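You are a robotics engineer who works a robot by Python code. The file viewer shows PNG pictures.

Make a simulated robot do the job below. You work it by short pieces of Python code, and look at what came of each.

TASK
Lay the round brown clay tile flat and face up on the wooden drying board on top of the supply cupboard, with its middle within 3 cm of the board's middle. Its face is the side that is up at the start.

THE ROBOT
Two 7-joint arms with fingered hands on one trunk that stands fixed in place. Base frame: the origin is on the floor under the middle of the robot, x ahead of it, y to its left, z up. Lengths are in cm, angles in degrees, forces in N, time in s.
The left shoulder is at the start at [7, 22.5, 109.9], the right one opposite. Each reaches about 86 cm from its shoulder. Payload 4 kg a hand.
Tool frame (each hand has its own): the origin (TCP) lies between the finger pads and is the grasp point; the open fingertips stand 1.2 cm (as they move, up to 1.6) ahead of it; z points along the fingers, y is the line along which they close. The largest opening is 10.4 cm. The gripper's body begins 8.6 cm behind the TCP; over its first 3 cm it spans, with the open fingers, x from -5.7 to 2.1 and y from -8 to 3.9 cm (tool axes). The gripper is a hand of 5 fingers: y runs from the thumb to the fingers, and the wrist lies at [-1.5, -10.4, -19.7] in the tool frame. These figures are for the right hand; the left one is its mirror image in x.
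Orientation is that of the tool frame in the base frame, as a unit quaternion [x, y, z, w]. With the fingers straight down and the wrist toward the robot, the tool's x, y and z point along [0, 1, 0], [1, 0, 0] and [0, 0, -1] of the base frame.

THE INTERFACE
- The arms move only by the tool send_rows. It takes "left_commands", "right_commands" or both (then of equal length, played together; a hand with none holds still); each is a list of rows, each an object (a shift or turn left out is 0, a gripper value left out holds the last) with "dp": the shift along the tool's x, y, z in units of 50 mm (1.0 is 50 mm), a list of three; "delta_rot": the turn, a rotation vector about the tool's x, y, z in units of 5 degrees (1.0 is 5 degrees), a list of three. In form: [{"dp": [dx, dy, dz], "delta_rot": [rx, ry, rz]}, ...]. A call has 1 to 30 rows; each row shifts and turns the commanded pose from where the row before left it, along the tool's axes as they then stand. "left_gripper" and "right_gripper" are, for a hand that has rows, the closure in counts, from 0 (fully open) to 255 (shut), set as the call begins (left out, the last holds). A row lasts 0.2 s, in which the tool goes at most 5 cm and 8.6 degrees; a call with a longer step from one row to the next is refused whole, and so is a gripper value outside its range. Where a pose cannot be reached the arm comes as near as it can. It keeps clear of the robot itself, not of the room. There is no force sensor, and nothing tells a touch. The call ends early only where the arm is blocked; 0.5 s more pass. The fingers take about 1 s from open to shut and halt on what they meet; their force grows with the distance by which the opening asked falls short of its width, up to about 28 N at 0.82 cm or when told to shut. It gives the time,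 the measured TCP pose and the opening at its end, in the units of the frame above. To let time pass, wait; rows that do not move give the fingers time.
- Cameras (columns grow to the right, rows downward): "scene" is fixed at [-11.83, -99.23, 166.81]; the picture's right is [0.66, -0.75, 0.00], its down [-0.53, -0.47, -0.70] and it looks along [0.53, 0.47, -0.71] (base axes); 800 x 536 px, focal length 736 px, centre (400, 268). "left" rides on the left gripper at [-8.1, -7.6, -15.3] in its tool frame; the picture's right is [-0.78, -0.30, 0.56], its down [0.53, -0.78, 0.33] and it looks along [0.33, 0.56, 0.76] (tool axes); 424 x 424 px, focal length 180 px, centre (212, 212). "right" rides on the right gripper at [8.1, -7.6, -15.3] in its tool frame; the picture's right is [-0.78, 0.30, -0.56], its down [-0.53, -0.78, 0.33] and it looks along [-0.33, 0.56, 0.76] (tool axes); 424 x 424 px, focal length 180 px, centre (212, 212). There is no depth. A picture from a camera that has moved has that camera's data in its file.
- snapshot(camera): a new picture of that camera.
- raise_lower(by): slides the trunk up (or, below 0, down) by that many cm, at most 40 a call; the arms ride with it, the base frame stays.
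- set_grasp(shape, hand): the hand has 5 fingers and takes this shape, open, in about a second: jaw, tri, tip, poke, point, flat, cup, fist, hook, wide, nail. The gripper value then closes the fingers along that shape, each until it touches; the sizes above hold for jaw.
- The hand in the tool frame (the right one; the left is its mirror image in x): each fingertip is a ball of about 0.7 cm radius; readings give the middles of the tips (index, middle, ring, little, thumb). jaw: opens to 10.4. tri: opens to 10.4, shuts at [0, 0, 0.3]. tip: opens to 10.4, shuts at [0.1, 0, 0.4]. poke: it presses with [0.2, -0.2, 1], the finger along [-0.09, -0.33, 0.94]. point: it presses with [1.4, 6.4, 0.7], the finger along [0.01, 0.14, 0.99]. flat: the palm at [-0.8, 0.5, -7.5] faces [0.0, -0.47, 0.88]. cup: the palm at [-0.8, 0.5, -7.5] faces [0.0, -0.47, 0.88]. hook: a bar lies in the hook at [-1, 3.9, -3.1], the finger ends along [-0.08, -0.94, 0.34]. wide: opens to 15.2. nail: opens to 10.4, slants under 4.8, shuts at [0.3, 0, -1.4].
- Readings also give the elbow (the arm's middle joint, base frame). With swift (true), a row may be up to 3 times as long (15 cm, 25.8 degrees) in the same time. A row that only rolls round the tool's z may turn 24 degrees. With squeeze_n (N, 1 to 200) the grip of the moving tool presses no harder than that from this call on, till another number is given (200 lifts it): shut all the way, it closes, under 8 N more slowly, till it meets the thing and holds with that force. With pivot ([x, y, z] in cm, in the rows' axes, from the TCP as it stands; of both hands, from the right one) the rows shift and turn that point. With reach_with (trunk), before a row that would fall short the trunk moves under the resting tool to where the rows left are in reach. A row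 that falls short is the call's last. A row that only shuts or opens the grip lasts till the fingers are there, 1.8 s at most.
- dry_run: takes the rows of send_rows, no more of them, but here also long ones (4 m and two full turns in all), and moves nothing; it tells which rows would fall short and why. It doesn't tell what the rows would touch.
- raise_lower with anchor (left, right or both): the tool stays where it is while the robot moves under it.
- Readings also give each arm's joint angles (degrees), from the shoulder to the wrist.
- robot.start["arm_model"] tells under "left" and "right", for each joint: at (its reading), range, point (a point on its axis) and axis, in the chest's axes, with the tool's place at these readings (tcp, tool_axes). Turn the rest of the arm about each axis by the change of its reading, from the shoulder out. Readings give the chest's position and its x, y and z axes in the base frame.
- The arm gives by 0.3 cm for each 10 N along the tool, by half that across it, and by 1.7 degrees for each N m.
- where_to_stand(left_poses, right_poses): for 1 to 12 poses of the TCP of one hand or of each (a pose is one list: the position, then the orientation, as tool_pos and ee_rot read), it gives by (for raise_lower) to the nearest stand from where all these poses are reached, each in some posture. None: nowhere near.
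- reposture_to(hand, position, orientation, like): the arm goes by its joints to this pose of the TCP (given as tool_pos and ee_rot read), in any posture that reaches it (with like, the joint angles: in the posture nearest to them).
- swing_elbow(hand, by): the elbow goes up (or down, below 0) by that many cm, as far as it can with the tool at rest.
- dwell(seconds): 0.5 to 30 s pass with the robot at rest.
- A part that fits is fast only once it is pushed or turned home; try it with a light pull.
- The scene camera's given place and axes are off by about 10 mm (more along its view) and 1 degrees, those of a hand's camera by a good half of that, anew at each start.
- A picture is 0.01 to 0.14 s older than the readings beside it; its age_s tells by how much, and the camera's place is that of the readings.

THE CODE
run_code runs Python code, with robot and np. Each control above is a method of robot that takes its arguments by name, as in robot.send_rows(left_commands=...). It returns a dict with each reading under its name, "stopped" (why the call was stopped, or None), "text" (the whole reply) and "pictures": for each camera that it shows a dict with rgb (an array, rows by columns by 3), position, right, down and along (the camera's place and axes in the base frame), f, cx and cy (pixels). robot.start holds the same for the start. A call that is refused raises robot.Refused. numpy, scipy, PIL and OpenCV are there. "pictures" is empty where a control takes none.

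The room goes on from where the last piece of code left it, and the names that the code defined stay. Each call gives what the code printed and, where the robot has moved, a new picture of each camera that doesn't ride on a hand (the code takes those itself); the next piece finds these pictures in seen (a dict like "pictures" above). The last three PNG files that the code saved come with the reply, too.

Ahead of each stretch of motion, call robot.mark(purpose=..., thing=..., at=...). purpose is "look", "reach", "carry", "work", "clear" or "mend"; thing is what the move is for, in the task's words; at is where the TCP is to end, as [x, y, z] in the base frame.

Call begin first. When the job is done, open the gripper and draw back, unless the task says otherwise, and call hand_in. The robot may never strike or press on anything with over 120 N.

Request:
begin()

```text
The code runs in /workdir/runs/start0.
time: 0.0
left_tool_pos: [53.11, -5.29, 91.6]
left_ee_rot: [0.707, 0.707, 0.0, 0.0]
left_opening: 10.36
left_shape: jaw
left_fingertips: [[-0.67, 5.76, 0.27], [1.05, 5.92, 0.42], [2.82, 6.03, 0.01], [4.21, 5.72, -1.89], [-0.06, -5.92, 0.19]]
left_joint angles: [49.5, -8.5, -42.6, 99.7, 2.6, -114.6, 44.3]
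left_elbow: [32.93, 16.25, 89.9]
right_tool_pos: [30.19, -45.61, 98.57]
right_ee_rot: [0.707, 0.707, -0.001, 0.0]
right_opening: 10.35
right_shape: jaw
right_fingertips: [[0.63, 5.79, 0.3], [-1.1, 5.9, 0.34], [-2.9, 5.9, 0.03], [-4.34, 5.69, -1.86], [-0.01, -5.92, 0.13]]
right_joint angles: [47.5, 139.6, -54.8, 133.6, 116.4, -35.1, -0.4]
right_elbow: [-9.8, -45.25, 126.87]
trunk travel left (down, up): [-59.4, 34.6]
chest position: [0.02, -0.11, 109.83]
chest axes: [[1.0, 0.0002, -0.0001], [-0.0002, 1.0, 0.0002], [0.0001, -0.0002, 1.0]]
at 0 s; pictures: scene
```

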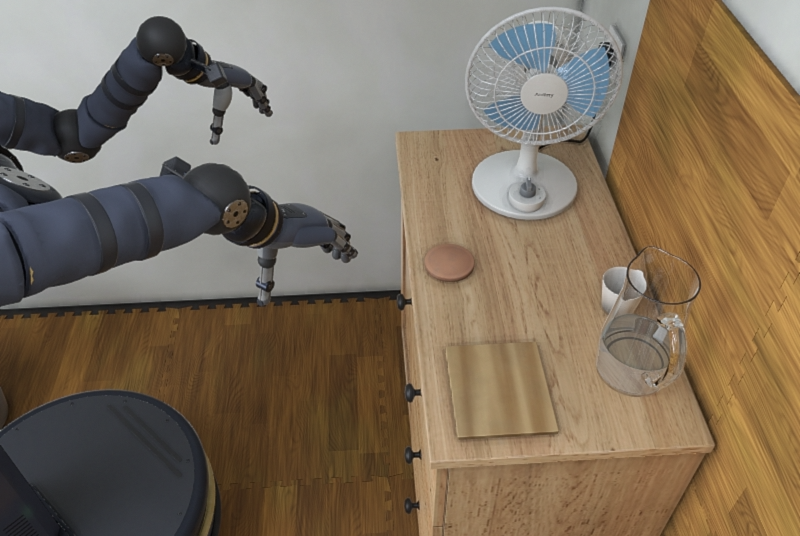

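```python
from PIL import Image
import json
print(robot.start.keys())
print({k:v for k,v in robot.start.items() if k not in ('pictures','text')})
pics={}
for c in ['scene','left','right']:
    r=robot.snapshot(camera=c)
    p=r['pictures'][c]
    pics[c]=p
    print(c,{k:v for k,v in p.items() if k!='rgb'})
    im=Image.fromarray(p['rgb'])
    if c=='scene':
        im.save('scene0_raw.png')
        im.crop((380,200,720,480)).resize((1360,1120),Image.LANCZOS).save('scene0.png')
    else:
        im.resize((848,848),Image.LANCZOS).save(c+'0.png')
```

```text
dict_keys(['stopped', 'text', 'time', 'left_tool_pos', 'left_ee_rot', 'left_opening', 'left_shape', 'left_fingertips', 'left_joint angles', 'left_elbow', 'right_tool_pos', 'right_ee_rot', 'right_opening', 'right_shape', 'right_fingertips', 'right_joint angles', 'right_elbow', 'trunk travel left (down, up)', 'chest position', 'chest axes', 'pictures', 'arm_model'])
{'stopped': None, 'time': 0.0, 'left_tool_pos': [53.11, -5.29, 91.6], 'left_ee_rot': [0.707, 0.707, 0.0, 0.0], 'left_opening': 10.36, 'left_shape': 'jaw', 'left_fingertips': [[-0.67, 5.76, 0.27], [1.05, 5.92, 0.42], [2.82, 6.03, 0.01], [4.21, 5.72, -1.89], [-0.06, -5.92, 0.19]], 'left_joint angles': [49.5, -8.5, -42.6, 99.7, 2.6, -114.6, 44.3], 'left_elbow': [32.93, 16.25, 89.9], 'right_tool_pos': [30.19, -45.61, 98.57], 'right_ee_rot': [0.707, 0.707, -0.001, 0.0], 'right_opening': 10.35, 'right_shape': 'jaw', 'right_fingertips': [[0.63, 5.79, 0.3], [-1.1, 5.9, 0.34], [-2.9, 5.9, 0.03], [-4.34, 5.69, -1.86], [-0.01, -5.92, 0.13]], 'right_joint angles': [47.5, 139.6, -54.8, 133.6, 116.4, -35.1, -0.4], 'right_elbow': [-9.8, -45.25, 126.87], 'trunk travel left (down, up)': [-59.4, 34.6], 'chest position': [0.02, -0.11, 109.83], 'chest axes': [[1.0, 0.0002, -0.0001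], [-0.0002, 1.0, 0.0002], [0.0001, -0.0002, 1.0]], 'arm_model': {'left': {'at': [49.52, -8.48, -42.6, 99.69, 2.56, -114.58, 44.3], 'range': [[-66.0, 170.0], [-23.0, 147.0], [-147.0, 147.0], [2.0, 144.0], [-164.0, 164.0], [-115.0, 115.0], [-172.0, 172.0]], 'point': [[6.99, 15.52, 0.0], [6.99, 22.52, 0.0], [14.44, 21.06, -6.35], [32.62, 16.31, -19.93], [36.91, 9.5, -13.81], [42.59, -3.88, 1.46], [45.9, -3.89, -2.94]], 'axis': [[0.0, -1.0, 0.0002], [0.6492, 0.0002, 0.7607], [-0.7523, 0.1476, 0.642], [-0.5219, -0.7282, -0.4442], [-0.2695, 0.6349, -0.724], [-0.5576, -0.7159, -0.4202], [-0.6019, 0.0001, 0.7986]], 'slides': [False, False, False, False, False, False, False], 'tcp': [53.04, -5.39, -18.27], 'tool_axes': [[-0.0001, 1.0, -0.0002], [1.0, 0.0001, 0.0001], [0.0001, -0.0002, -1.0]]}, 'right': {'at': [47.48, 139.64, -54.77, 133.6, 116.41, -35.14, -0.37], 'range': [[-66.0, 170.0], [-23.0, 147.0], [-147.0, 147.0], [2.0, 144.0], [-164.0, 164.0], [-115.0, 115.0], [-172.0, 172.0]], 'point': [[6.99, -15.48, 0.01], [6.99, -22.48, 0.01], [1.43, -28.89, 5.11], [-9.99, -45.09, 17.15], [-0.28, -46.93, 14.95], [19.79, -47.02, 8.5], [23.1, -47.02, 4.11]], 'axis': [[0.0, -1.0, 0.0002], [-0.6758, -0.0001, -0.7371], [-0.5616, -0.6475, 0.5151], [0.2767, 0.4397, 0.8544], [0.952, -0.0043, -0.3061], [-0.0058, -1.0, -0.0041], [0.6023, -0.0002, -0.7983]], 'slides': [False, False, False, False, False, False, False], 'tcp': [30.24, -45.52, -11.22], 'tool_axes': [[0.0007, 1.0, 0.0002], [1.0, -0.0007, 0.0006], [0.0006, 0.0002, -1.0]]}}}
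scene {'position': array([-11.83, -99.23, 166.81]), 'right': array([ 0.6649, -0.7469,  0.    ]), 'down': array([-0.5307, -0.4724, -0.7037]), 'along': array([ 0.5256,  0.4679, -0.7105]), 'f': 736.3, 'cx': 400.0, 'cy': 268.0, 'age_s': 0.043}
left {'position': array([ 45.44, -13.57, 106.75]), 'right': array([-0.2951, -0.7761, -0.5573]), 'down': array([-0.7778,  0.5339, -0.3317]), 'along': array([ 0.555 ,  0.3357, -0.7612]), 'f': 180.2, 'cx': 212.0, 'cy': 212.0, 'age_s': 0.017}
right {'position': array([ 22.62, -37.42, 113.91]), 'right': array([ 0.2955, -0.7769,  0.556 ]), 'down': array([-0.777 , -0.534 , -0.3335]), 'along': array([ 0.556 , -0.3335, -0.7613]), 'f': 180.2, 'cx': 212.0, 'cy': 212.0, 'age_s': 0.045}
at 0 s; pictures: scene0.png, left0.png, right0.png
```

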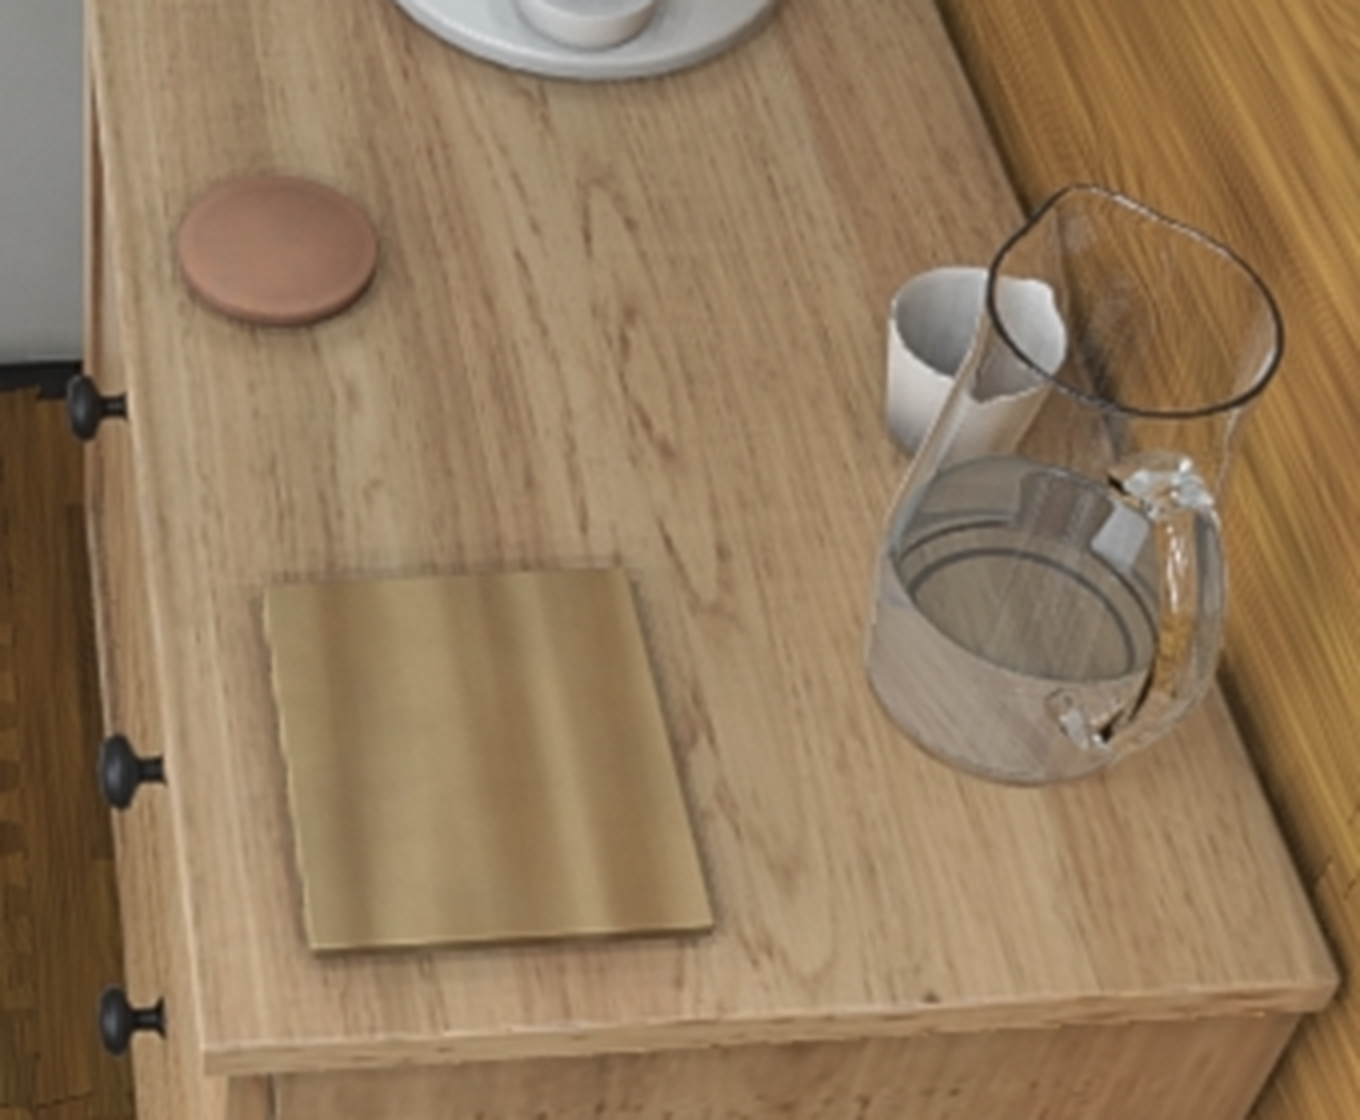

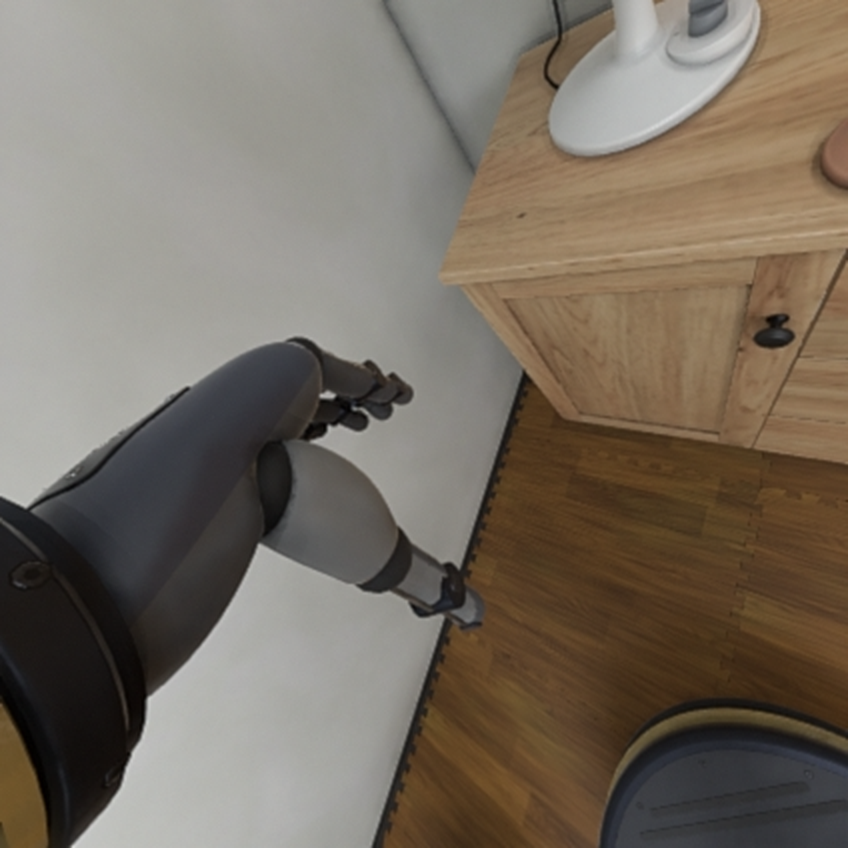

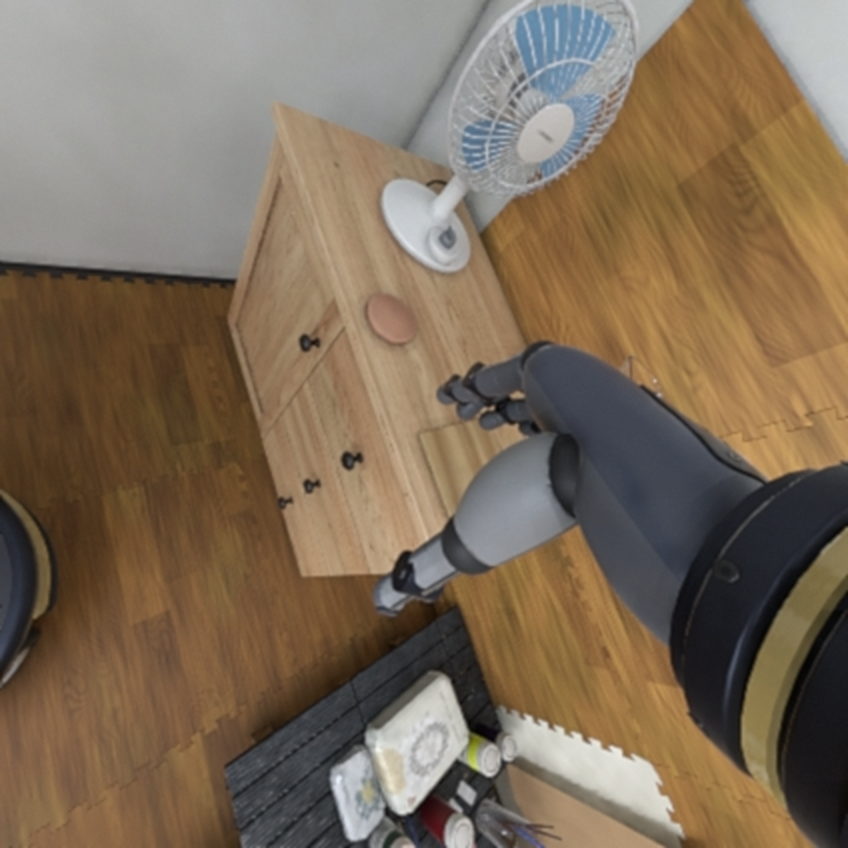

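```python
from PIL import ImageDraw
def zoom(p,box,s,name,grid=10):
    im=Image.fromarray(p['rgb']).crop(box)
    im=im.resize((im.width*s,im.height*s),Image.BICUBIC)
    d=ImageDraw.Draw(im)
    x0,y0,x1,y1=box
    for x in range((x0//grid+1)*grid,x1,grid):
        d.line([((x-x0)*s,0),((x-x0)*s,8)],fill=(255,0,0)); d.text(((x-x0)*s+2,8),str(x),fill=(255,255,0))
    for y in range((y0//grid+1)*grid,y1,grid):
        d.line([(0,(y-y0)*s),(8,(y-y0)*s)],fill=(255,0,0)); d.text((10,(y-y0)*s-4),str(y),fill=(255,255,0))
    im.save(name)
def ray(p,u,v):
    d=p['along']+p['right']*(u-p['cx'])/p['f']+p['down']*(v-p['cy'])/p['f']
    return np.array(p['position']),d/np.linalg.norm(d)
def tri(obs):
    A=np.zeros((3,3));b=np.zeros(3)
    rs=[ray(*o) for o in obs]
    for o,d in rs:
        M=np.eye(3)-np.outer(d,d);A+=M;b+=M@o
    X=np.linalg.solve(A,b)
    return X,[round(float(np.linalg.norm(np.cross(X-o,d))),2) for o,d in rs]
def onz(p,u,v,z):
    o,d=ray(p,u,v);return o+d*(z-o[2])/d[2]
def proj(p,X):
    v=np.array(X)-p['position'];z=v@p['along']
    return np.array([p['cx']+p['f']*(v@p['right'])/z,p['cy']+p['f']*(v@p['down'])/z])
zoom(pics['scene'],(385,230,495,320),10,'a.png')
zoom(pics['right'],(125,120,245,260),8,'b.png')
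zoom(pics['left'],(324,40,424,190),8,'c.png')
S,L,R=pics['scene'],pics['left'],pics['right']
print('corner',tri([(S,396.5,133),(L,220.5,138.5),(R,137.5,51.5)]))
print('tile',tri([(S,449.5,261),(R,196,159)]))
print('board corner',tri([(S,446.5,346.5),(R,210,216)]))
print('knob',tri([(S,401,301.5),(L,387,167.5),(R,153,171.5)]))
```

```text
corner (array([88.05131547, -9.86997521, 73.70910244]), [0.51, 0.64, 0.62])
tile (array([ 64.32728394, -43.45039719,  74.21870256]), [0.37, 0.37])
board corner (array([ 49.83990403, -54.92774466,  73.29197984]), [0.7, 0.7])
knob (array([ 62.36793889, -34.67756538,  59.15592443]), [1.19, 0.98, 0.25])
at 0 s; pictures: a.png, b.png, c.png
```

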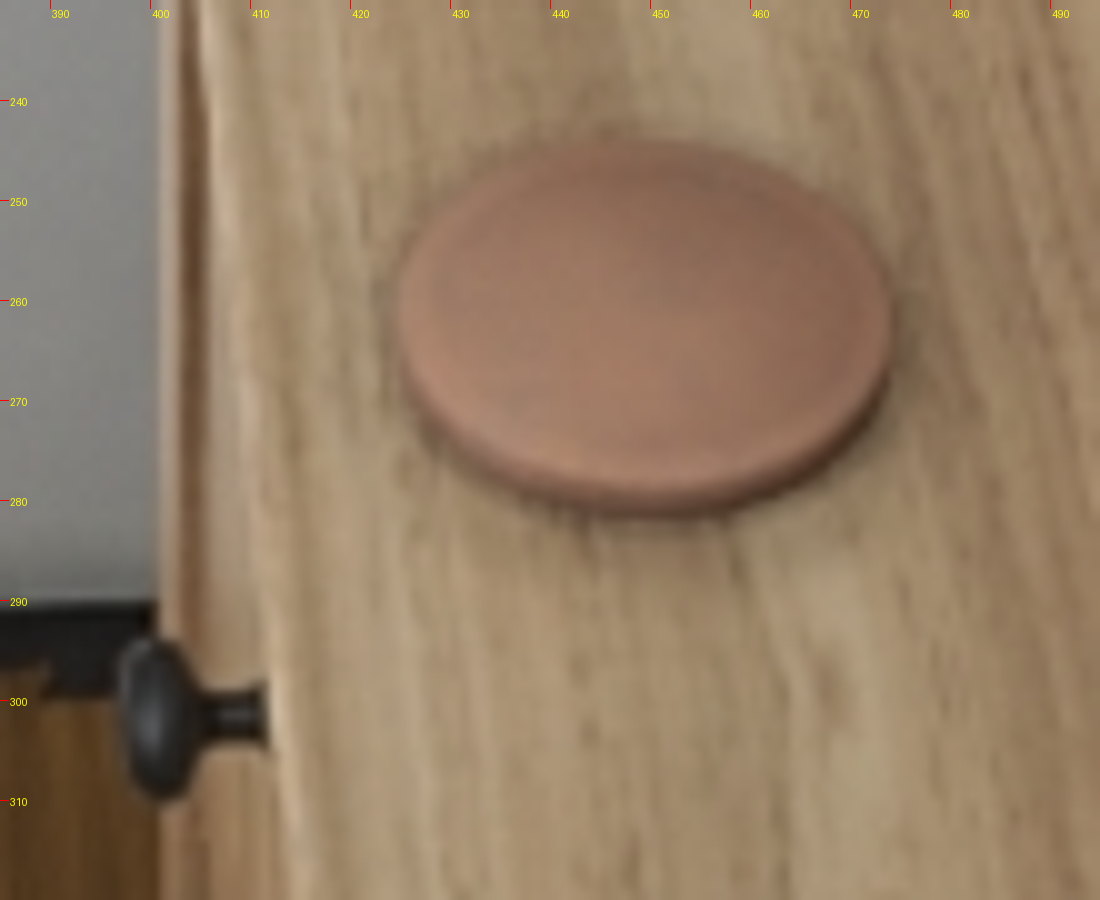

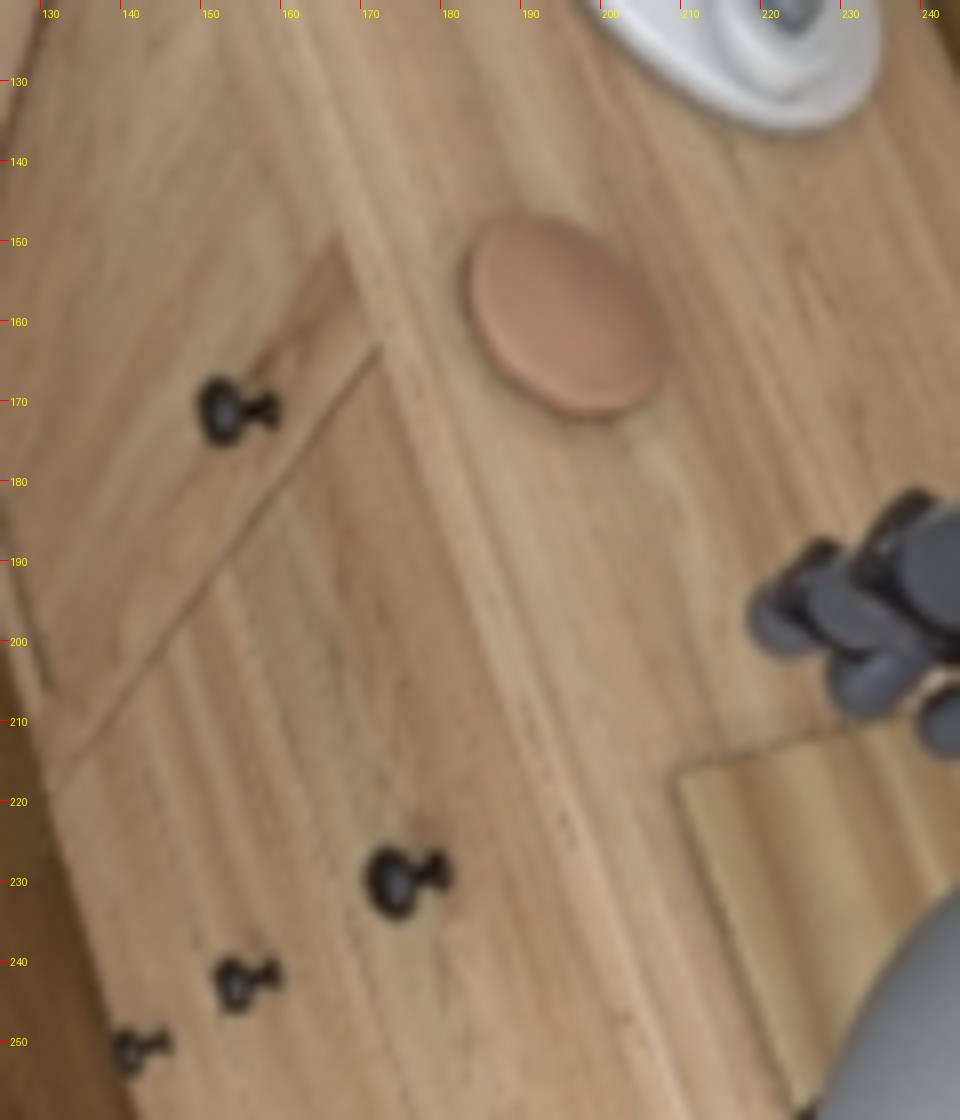

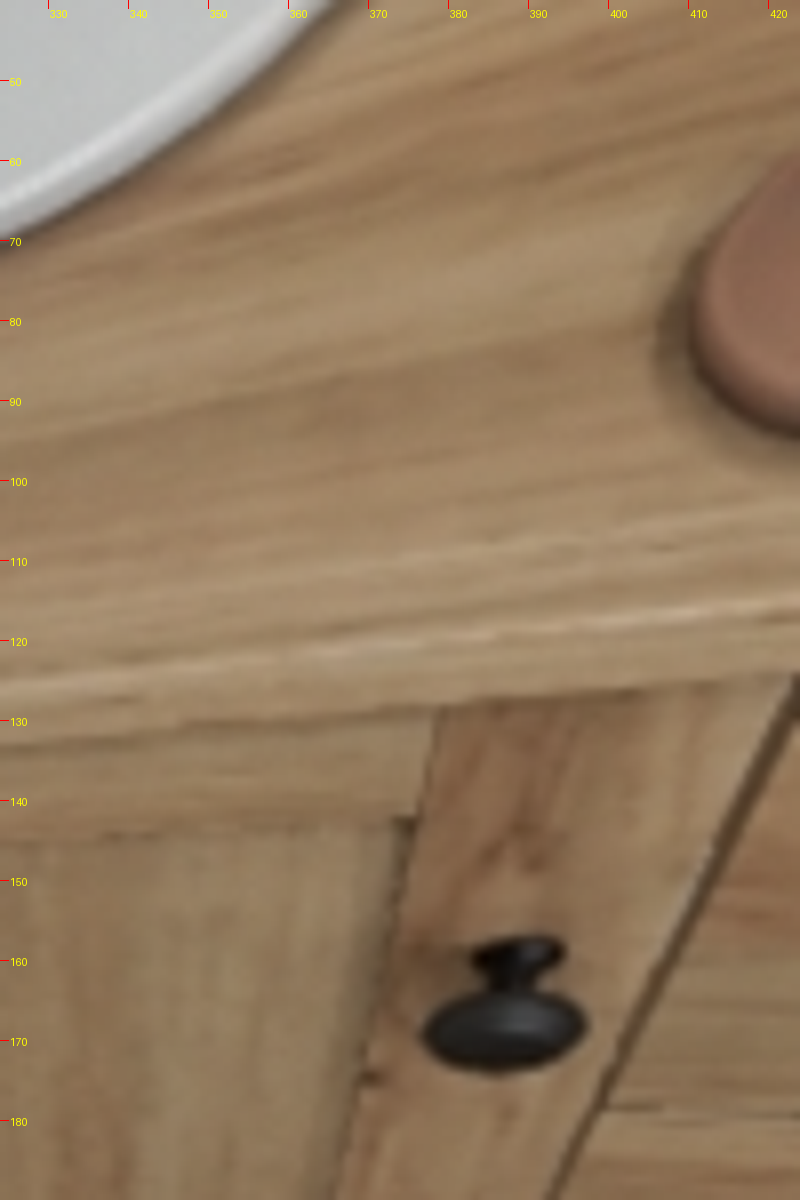

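```python
from scipy.spatial.transform import Rotation as Rot
st=robot.start
def tips_world(r,h):
    Rm=Rot.from_quat(r[h+'_ee_rot']).as_matrix()
    return np.array(r[h+'_tool_pos'])+np.array(r[h+'_fingertips'])@Rm.T
def zoom2(p,box,s,name,pts=(),grid=10,rad=None):
    zoom(p,box,s,name,grid)
    im=Image.open(name);d=ImageDraw.Draw(im)
    for X in pts:
        u,v=proj(p,X);x=(u-box[0])*s;y=(v-box[1])*s
        rr=2 if rad is None else rad*p['f']/((np.array(X)-p['position'])@p['along'])*s
        d.ellipse([x-rr,y-rr,x+rr,y+rr],outline=(0,255,0))
    im.save(name)
tl,tr=tips_world(st,'left'),tips_world(st,'right')
zoom2(S,(195,75,375,320),5,'a.png',list(tl)+list(tr),rad=0.7)
zoom2(R,(170,170,290,320),8,'b.png',tr,rad=0.7)
zoom2(S,(425,325,575,480),8,'c.png')
for n,(u,v) in dict(b1=(446.3,346.5),b2=(536,342),b3=(558,431.5),b4=(458,437),nearcorner=(431,462),backcorner=(714.5,446),farcorner=(396.5,133),jug=(640,365),cup=(622,300),fan=(525,186)).items():
    print(n,onz(S,u,v,74 if n[0]=='b' and len(n)==2 else 73.3).round(1))
```

```text
b1 [ 48.5 -55.4  74. ]
b2 [ 58.9 -65.7  74. ]
b3 [ 47.1 -77.5  74. ]
b4 [ 36.7 -67.2  74. ]
nearcorner [ 31.4 -66.7  73.3]
backcorner [ 60.5 -95.5  73.3]
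farcorner [87.8 -9.5 73.3]
jug [ 66.5 -80.3  73.3]
cup [ 76.9 -71.2  73.3]
fan [ 91.4 -41.   73.3]
at 0 s; pictures: a.png, b.png, c.png
```

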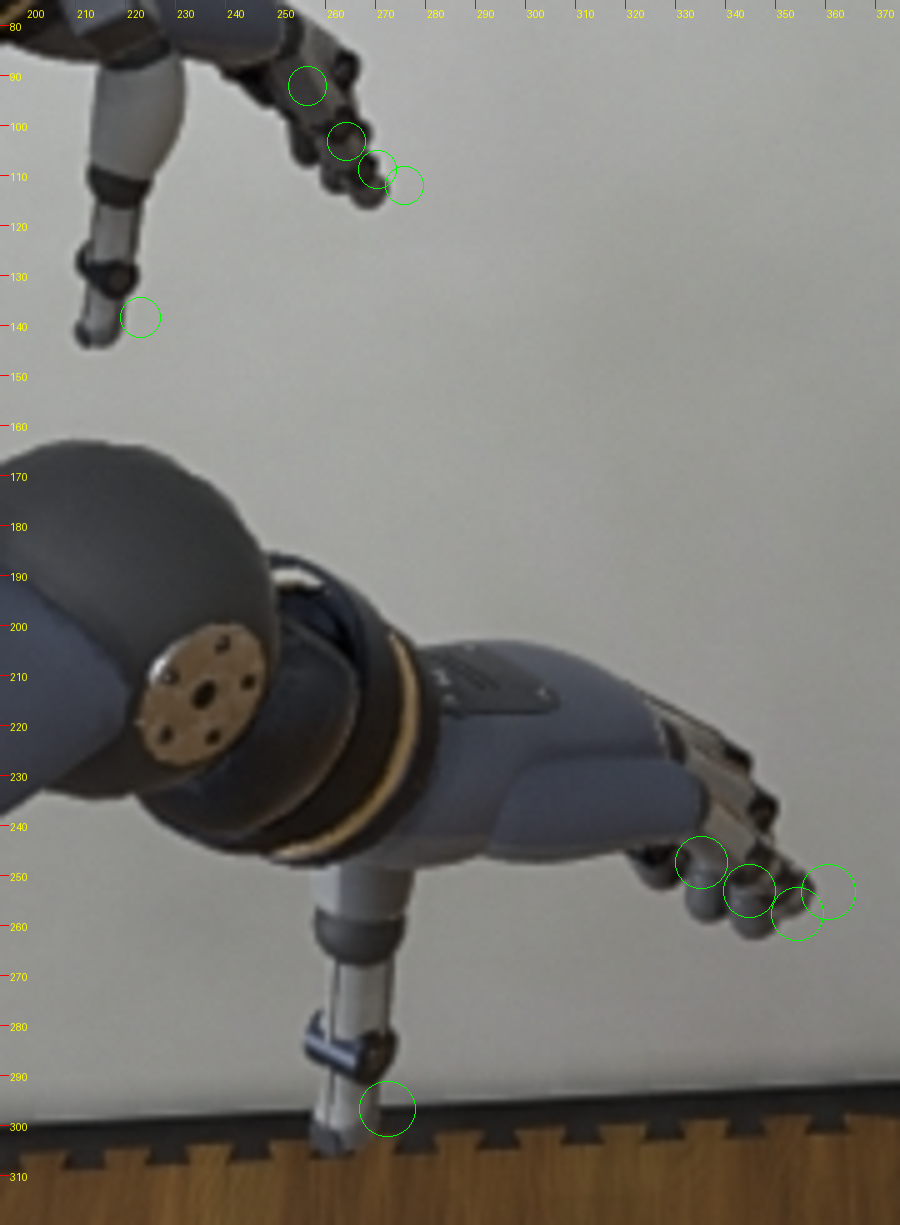

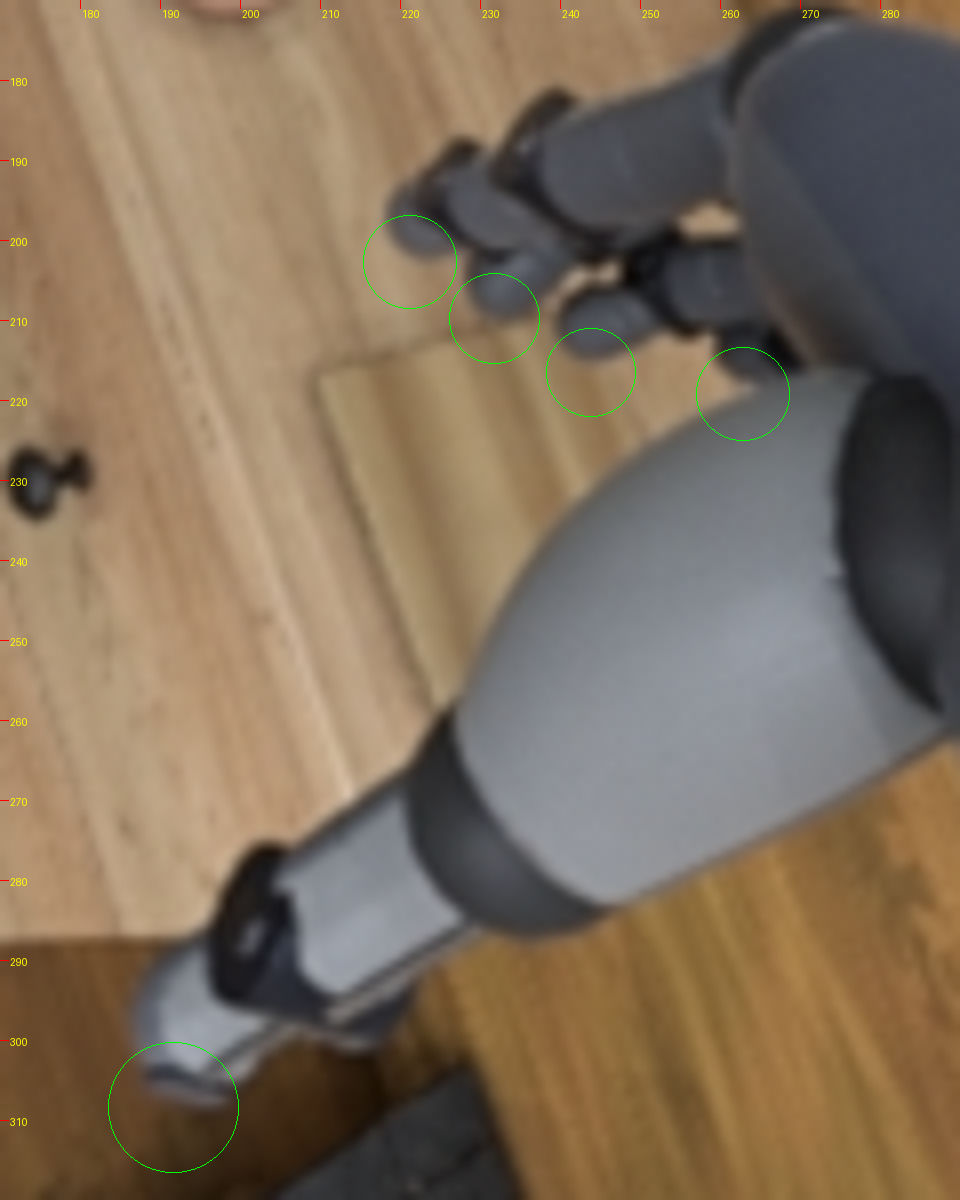

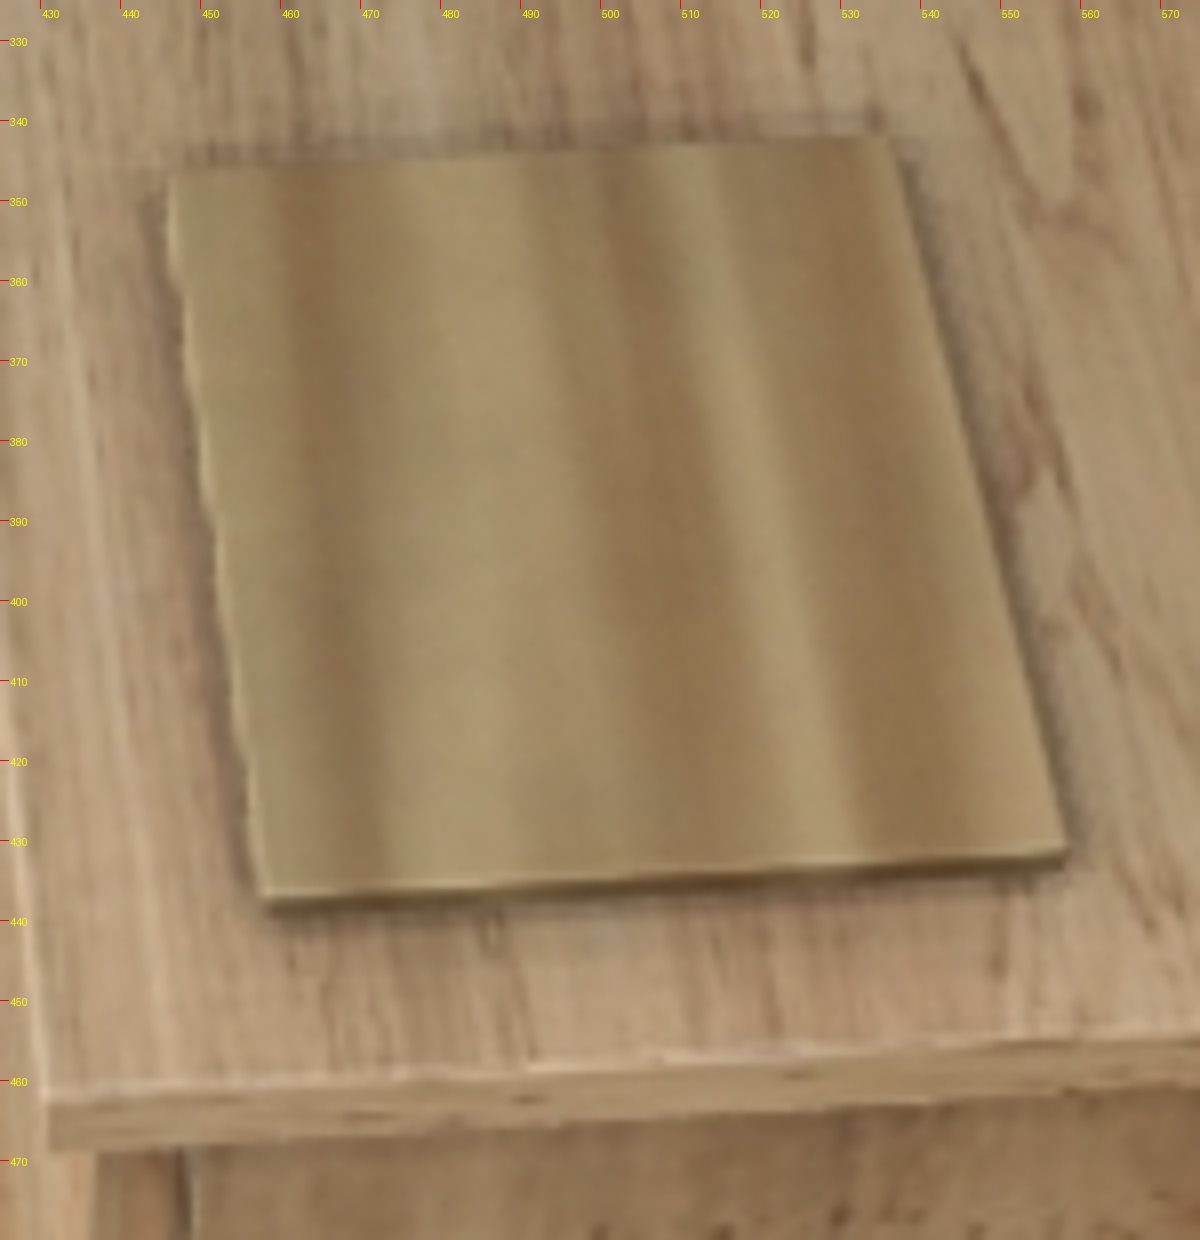

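```python
from scipy.optimize import least_squares
def pose(r,h='right'):
    return np.array(r[h+'_tool_pos'],float),Rot.from_quat(r[h+'_ee_rot'])
def corr(p,c):
    # c: shift and turn in the camera's own axes
    A=np.column_stack([p['right'],p['down'],p['along']])
    U,_,Vt=np.linalg.svd(A);A=U@Vt
    B=A@Rot.from_rotvec(np.radians(c[3:6])).as_matrix()
    q=dict(p);q['position']=np.array(p['position'])+A@c[:3]
    q['right'],q['down'],q['along']=B.T
    return q
views={'S':('S',S),'L':('L',L),'R0':('R',R)}
known=[]
for X,uv in zip(tr,[(352.5,254),(345.7,258),(336.5,254.5),(327.5,248),(263.5,299.5)]): known.append(('S',X,uv,1.2))
for i,uv in zip([0,1,2,4],[(268.5,113),(262.5,110),(255.5,104.5),(213.5,141)]): known.append(('S',tl[i],uv,1.2))
for X,uv in zip(tr,[(222.5,197.3),(233,205),(244.5,210.5),(263.5,213),(193,300)]): known.append(('R0',X,uv,1.2))
feat={'farcorner':('top',[('S',396.5,133),('L',220.5,138.5),('R0',137.5,51.5)]),
 'tile':('tile',[('S',449.4,261.3),('R0',196,159)]),
 'b1':('board',[('S',445.8,346.7),('R0',210,216.5)]),
 'b2':('board',[('S',536,342)]),'b3':('board',[('S',558.5,431)]),'b4':('board',[('S',457.7,436.7)]),
 'knob':(None,[('S',400.8,302),('L',387,168.7),('R0',152.7,171.3)]),
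 'knob2':(None,[('S',409.3,392.7),('R0',173.8,230.2)]),
 'knob3':(None,[('S',408.7,455),('R0',154,243)]),
 'knob4':(None,[('S',408.7,505),('R0',141,251.3)]),
 'spot':('top',[('S',414.5,160),('L',260.5,107.5),('R0',168,82)]),
 'hub':(None,[('S',544.5,95),('R0',273,67.5)]),
}
del feat['spot']
def BA(verbose=True):
    names=list(feat)
    X0=[]
    for n in names:
        ob=feat[n][1]
        X0.append(tri([(views[v][1],a,b) for v,a,b in ob])[0] if len(ob)>1 else onz(views[ob[0][0]][1],ob[0][1],ob[0][2],74))
    x0=np.r_[np.zeros(18),73.3,np.ravel(X0)]
    def unpack(x):
        c={'S':x[:6],'L':x[6:12],'R':x[12:18]}
        return c,{k:corr(p,c[m]) for k,(m,p) in views.items()},x[18],x[19:].reshape(-1,3)
    def f(x):
        c,V,z,X=unpack(x)
        r=list(c['S']/[.7,.7,1.2,.7,.7,.7])+list(c['L']/.4)+list(c['R']/.4)
        for v,P,uv,s in known: r+=list((proj(V[v],P)-uv)/s)
        for n,P in zip(names,X):
            k,ob=feat[n]
            for v,a,b in ob: r+=list((proj(V[v],P)-(a,b))/0.7)
            if k: r.append((P[2]-z-{'top':0,'tile':0.9,'board':0.7}[k])/0.1)
        return np.array(r)
    s=least_squares(f,x0,loss='soft_l1')
    c,V,z,X=unpack(s.x)
    cov=np.linalg.inv(s.jac.T@s.jac)
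    if verbose:
        print('cost',s.cost,'top z',z,'+-',cov[18,18]**.5)
        for k in c: print(k,c[k].round(2))
        for n,P in zip(names,X): print(n,P.round(2),[ (proj(V[v],P)-(a,b)).round(1).tolist() for v,a,b in feat[n][1]])
    return c,V,z,dict(zip(names,X))
cc,V,ztop,P=BA()
print('board mid',np.mean([P[k] for k in ['b1','b2','b3','b4']],0))
def down(yaw):
    return Rot.from_euler('z',yaw,degrees=True)*Rot.from_matrix(np.array([[0,1,0],[1,0,0],[0,0,-1]]).T)
def rows_from(p0,R0,path):
    rows=[];p,Rr=np.array(p0,float),R0
    for q,Q in path:
        rows.append({'dp':(Rr.inv().apply(q-p)/5).tolist(),'delta_rot':(np.degrees((Rr.inv()*Q).as_rotvec())/5).tolist()})
        p,Rr=np.array(q,float),Q
    return rows
p0,R0=pose(st)
for yaw in (0,-25,-45):
    path=[(np.array([47,-45,94.]),down(yaw/2)),(np.array([64,-43,83.]),down(yaw)),(np.array([64,-43,74.]),down(yaw)),(np.array([64,-43,80.]),down(yaw)),(np.array([48,-66,80.]),down(yaw)),(np.array([48,-66,75.]),down(yaw))]
    print(yaw,robot.dry_run(right_commands=rows_from(p0,R0,path))['text'])
```

```text
cost 72.64732581094009 top z 71.86713021829658 +- 0.4540177341013391
S [ 0.54 -0.14  0.46  0.04  0.33  0.29]
L [ 0.04  0.33  0.02 -0.13 -0.02  0.43]
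R [-0.1   0.78 -0.15  0.32 -0.05  0.09]
farcorner [90.62 -9.15 71.86] [[-0.0, 0.2], [0.0, -0.2], [-0.0, -0.3]]
tile [ 65.99 -43.67  72.77] [[-0.1, 0.2], [0.2, -0.3]]
b1 [ 50.36 -55.41  72.57] [[0.1, -0.0], [-0.2, 0.1]]
b2 [ 60.84 -65.87  72.57] [[0.0, 0.0]]
b3 [ 48.95 -77.81  72.57] [[0.0, -0.0]]
b4 [ 38.39 -67.23  72.57] [[0.0, -0.0]]
knob [ 62.83 -34.8   58.07] [[0.1, -0.3], [0.0, 0.3], [0.2, 0.3]]
knob2 [ 46.85 -50.77  59.2 ] [[0.1, -0.1], [-0.2, 0.3]]
knob3 [ 47.04 -50.71  37.95] [[0.1, -0.1], [-0.1, 0.2]]
knob4 [ 47.37 -50.63  16.64] [[-0.1, 0.1], [0.2, -0.2]]
hub [ 86.97 -46.03  98.46] [[0.0, 0.1], [0.0, -0.2]]
board mid [ 49.63517374 -66.57913878  72.56909278]
0 every row is in reach
right fingertips at the last pose, as now bent (base frame): [[53.9, -65.3, 74.8], [54.0, -67.0, 74.7], [54.0, -68.7, 75.1], [53.8, -70.2, 77.0], [42.2, -65.9, 74.9]]
-25 every row is in reach
right fingertips at the last pose, as now bent (base frame): [[53.6, -67.8, 74.8], [53.0, -69.4, 74.7], [52.3, -70.9, 75.1], [51.4, -72.2, 77.0], [42.7, -63.4, 74.9]]
-45 every row is in reach
right fingertips at the last pose, as now bent (base frame): [[52.6, -69.6, 74.8], [51.5, -70.9, 74.7], [50.3, -72.1, 75.1], [49.1, -73.0, 77.0], [43.9, -61.7, 74.9]]
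at 0 s; pictures: scene
```

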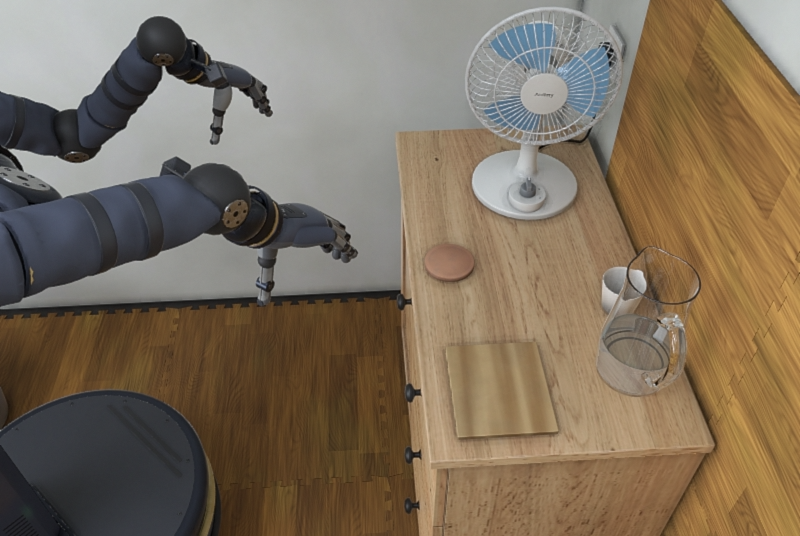

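```python
for v,X,uv,s in known: print(v,(proj(V[v],X)-uv).round(1))
from scipy.spatial.transform import Slerp
from scipy.interpolate import CubicSpline
def smooth(n):
    t=np.arange(1,n+1)/n
    return t*t*(3-2*t)
def bez(ctrl,t):
    c=[np.array(x,float) for x in ctrl]
    while len(c)>1: c=[a*(1-t)+b*t for a,b in zip(c[:-1],c[1:])]
    return c[0]
def curve(ctrl,Ra,Rb,n):
    sl=Slerp([0,1],Rot.concatenate([Ra,Rb]))
    return [(bez(ctrl,t),sl(t)) for t in smooth(n)]
def show(r):
    print({k:r[k] for k in ['stopped','time','right_tool_pos','right_ee_rot','right_opening','right_shape','right_fingertips','right_joint angles','right_elbow','chest position']})
YAW=-25
goal=np.array([65.7,-43.4,80.5])
path=curve([p0,[48,-45,95],[62,-43,88],goal],R0,down(YAW),14)
rows=rows_from(p0,R0,path)
print(max(np.linalg.norm(x['dp']) for x in rows))
d=robot.dry_run(right_commands=rows);print(d['text'])
robot.mark(purpose='reach',thing='round brown clay tile',at=[66,-43.6,73])
r=robot.set_grasp(shape='tri',hand='right');show(r)
r=robot.send_rows(right_commands=rows,right_gripper=0);show(r)
r1=r
R1=robot.snapshot(camera='right')['pictures']['right']
S1=robot.snapshot(camera='scene')['pictures']['scene']
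zoom2(corr(R1,cc['R']),(0,0,424,424),3,'a.png',list(tips_world(r,'right'))+[P['tile']],grid=20,rad=0.7)
```

```text
S [-26.   -4.7]
S [-9.4 -3. ]
S [9.4 5.1]
S [24.5  7.2]
S [-0.1 -0.2]
S [-1.1  0.4]
S [-0.6  0.2]
S [0.2 0. ]
S [ 0.8 -0.9]
R0 [-0.3  0.1]
R0 [-0.4 -0.4]
R0 [0.1 0.9]
R0 [0.  0.7]
R0 [ 0.3 -0.3]
0.9496731462472779
every row is in reach
right fingertips at the last pose, as now bent (base frame): [[71.3, -45.2, 80.4], [70.7, -46.8, 80.3], [70.0, -48.4, 80.6], [69.1, -49.6, 82.5], [60.5, -40.8, 80.4]]
{'stopped': None, 'time': 0.9, 'right_tool_pos': [30.18, -45.61, 98.57], 'right_ee_rot': [0.707, 0.707, -0.001, 0.0], 'right_opening': 10.2, 'right_shape': 'tri', 'right_fingertips': [[0.88, 5.74, 0.27], [-0.89, 5.82, 0.43], [-2.51, -0.78, -4.99], [-3.67, -0.89, -5.51], [-0.01, -5.92, 0.13]], 'right_joint angles': [47.5, 139.6, -54.8, 133.6, 116.4, -35.1, -0.4], 'right_elbow': [-9.8, -45.25, 126.87], 'chest position': [0.02, -0.11, 109.83]}
{'stopped': None, 'time': 4.1, 'right_tool_pos': [65.56, -43.38, 80.59], 'right_ee_rot': [0.843, 0.537, 0.0, -0.002], 'right_opening': 10.2, 'right_shape': 'tri', 'right_fingertips': [[0.88, 5.74, 0.27], [-0.89, 5.82, 0.43], [-2.53, -0.69, -5.46], [-3.59, -0.92, -6.19], [-0.01, -6.01, 0.16]], 'right_joint angles': [-65.1, 139.5, 23.2, 76.7, 79.8, -27.8, 74.7], 'right_elbow': [30.96, -42.89, 119.02], 'chest position': [0.03, -0.14, 109.79]}
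at 4 s; pictures: scene, a.png
```

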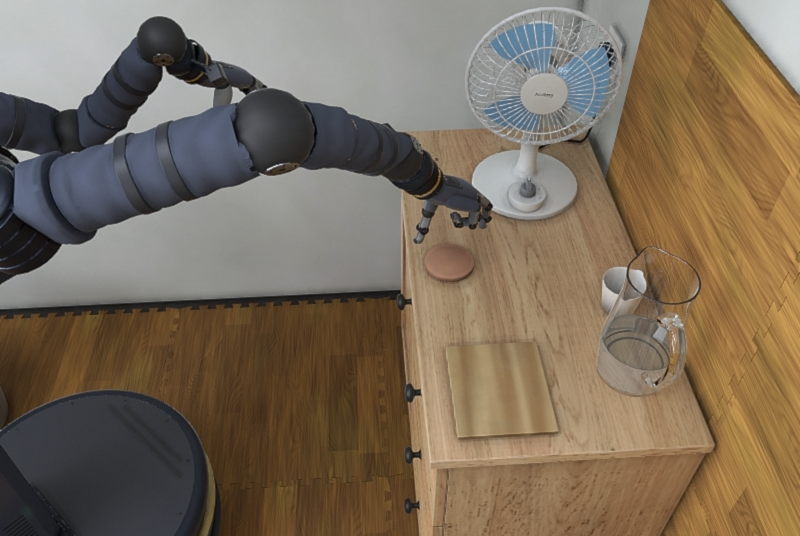

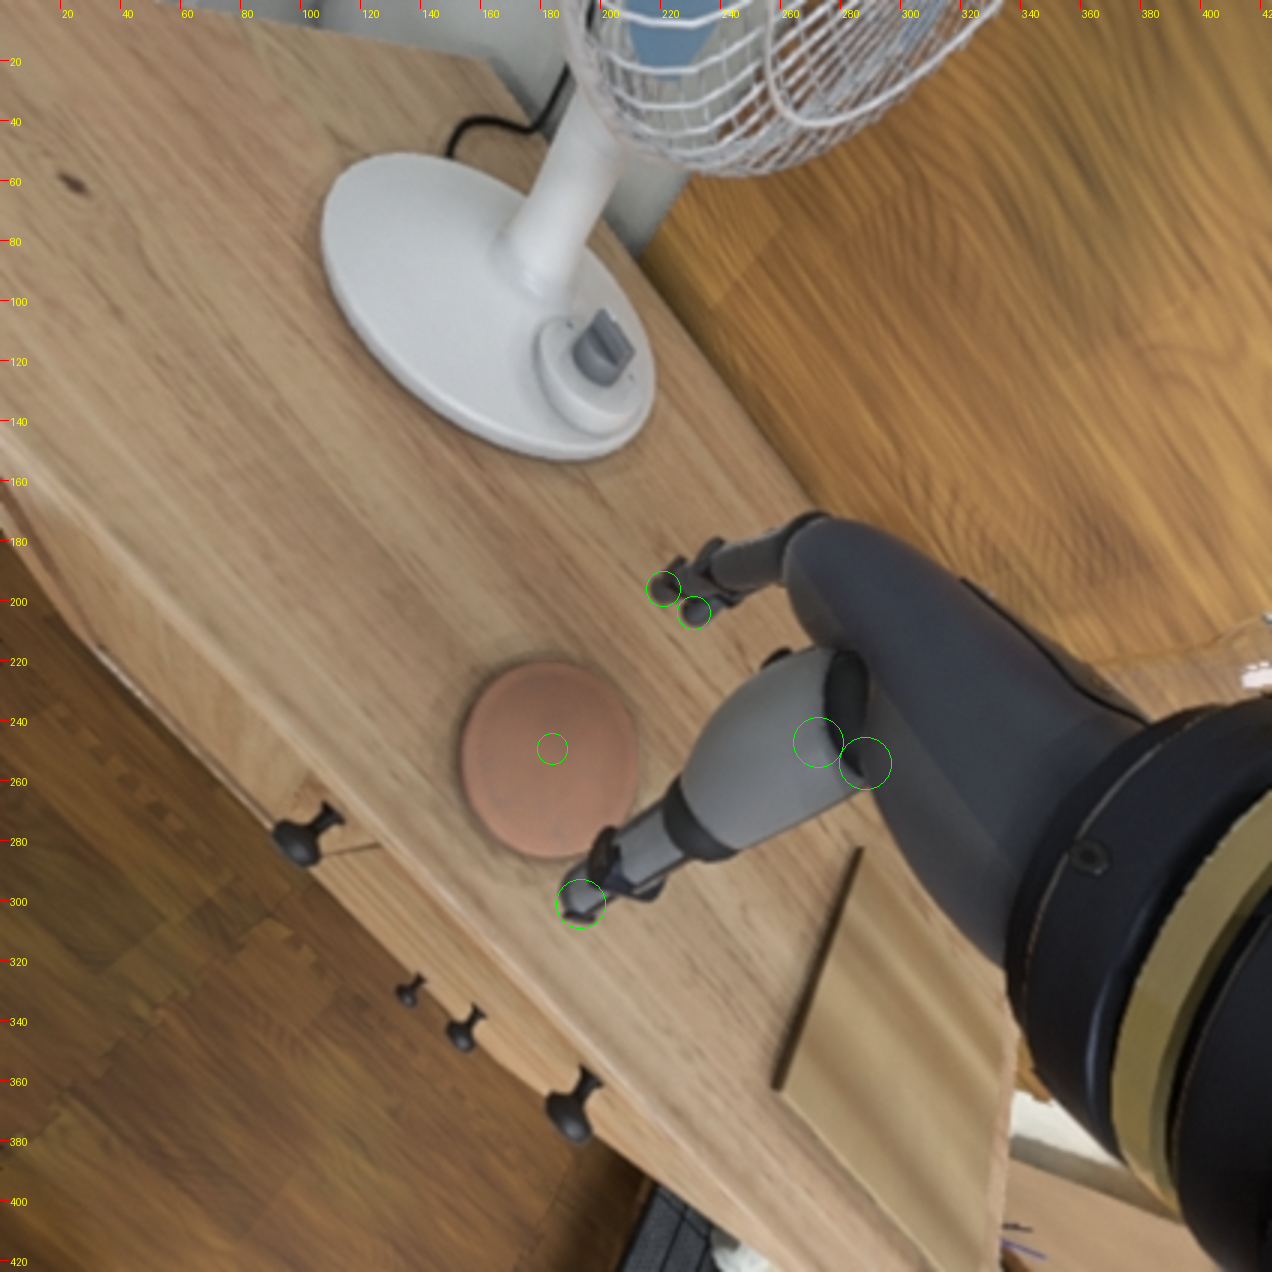

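```python
for i,uv in enumerate([(327.5,248),(336.5,254.5),(345.7,258),(352.5,254)]): known[i]=('S',tr[i],uv,1.2)
zoom(R1,(140,180,250,320),9,'a.png')
zoom(R1,(80,255,310,395),5,'b.png')
zoom2(corr(S1,cc['S']),(400,190,510,295),10,'c.png',tips_world(r1,'right'),rad=0.7)
```

```text
at 4 s; pictures: a.png, b.png, c.png
```

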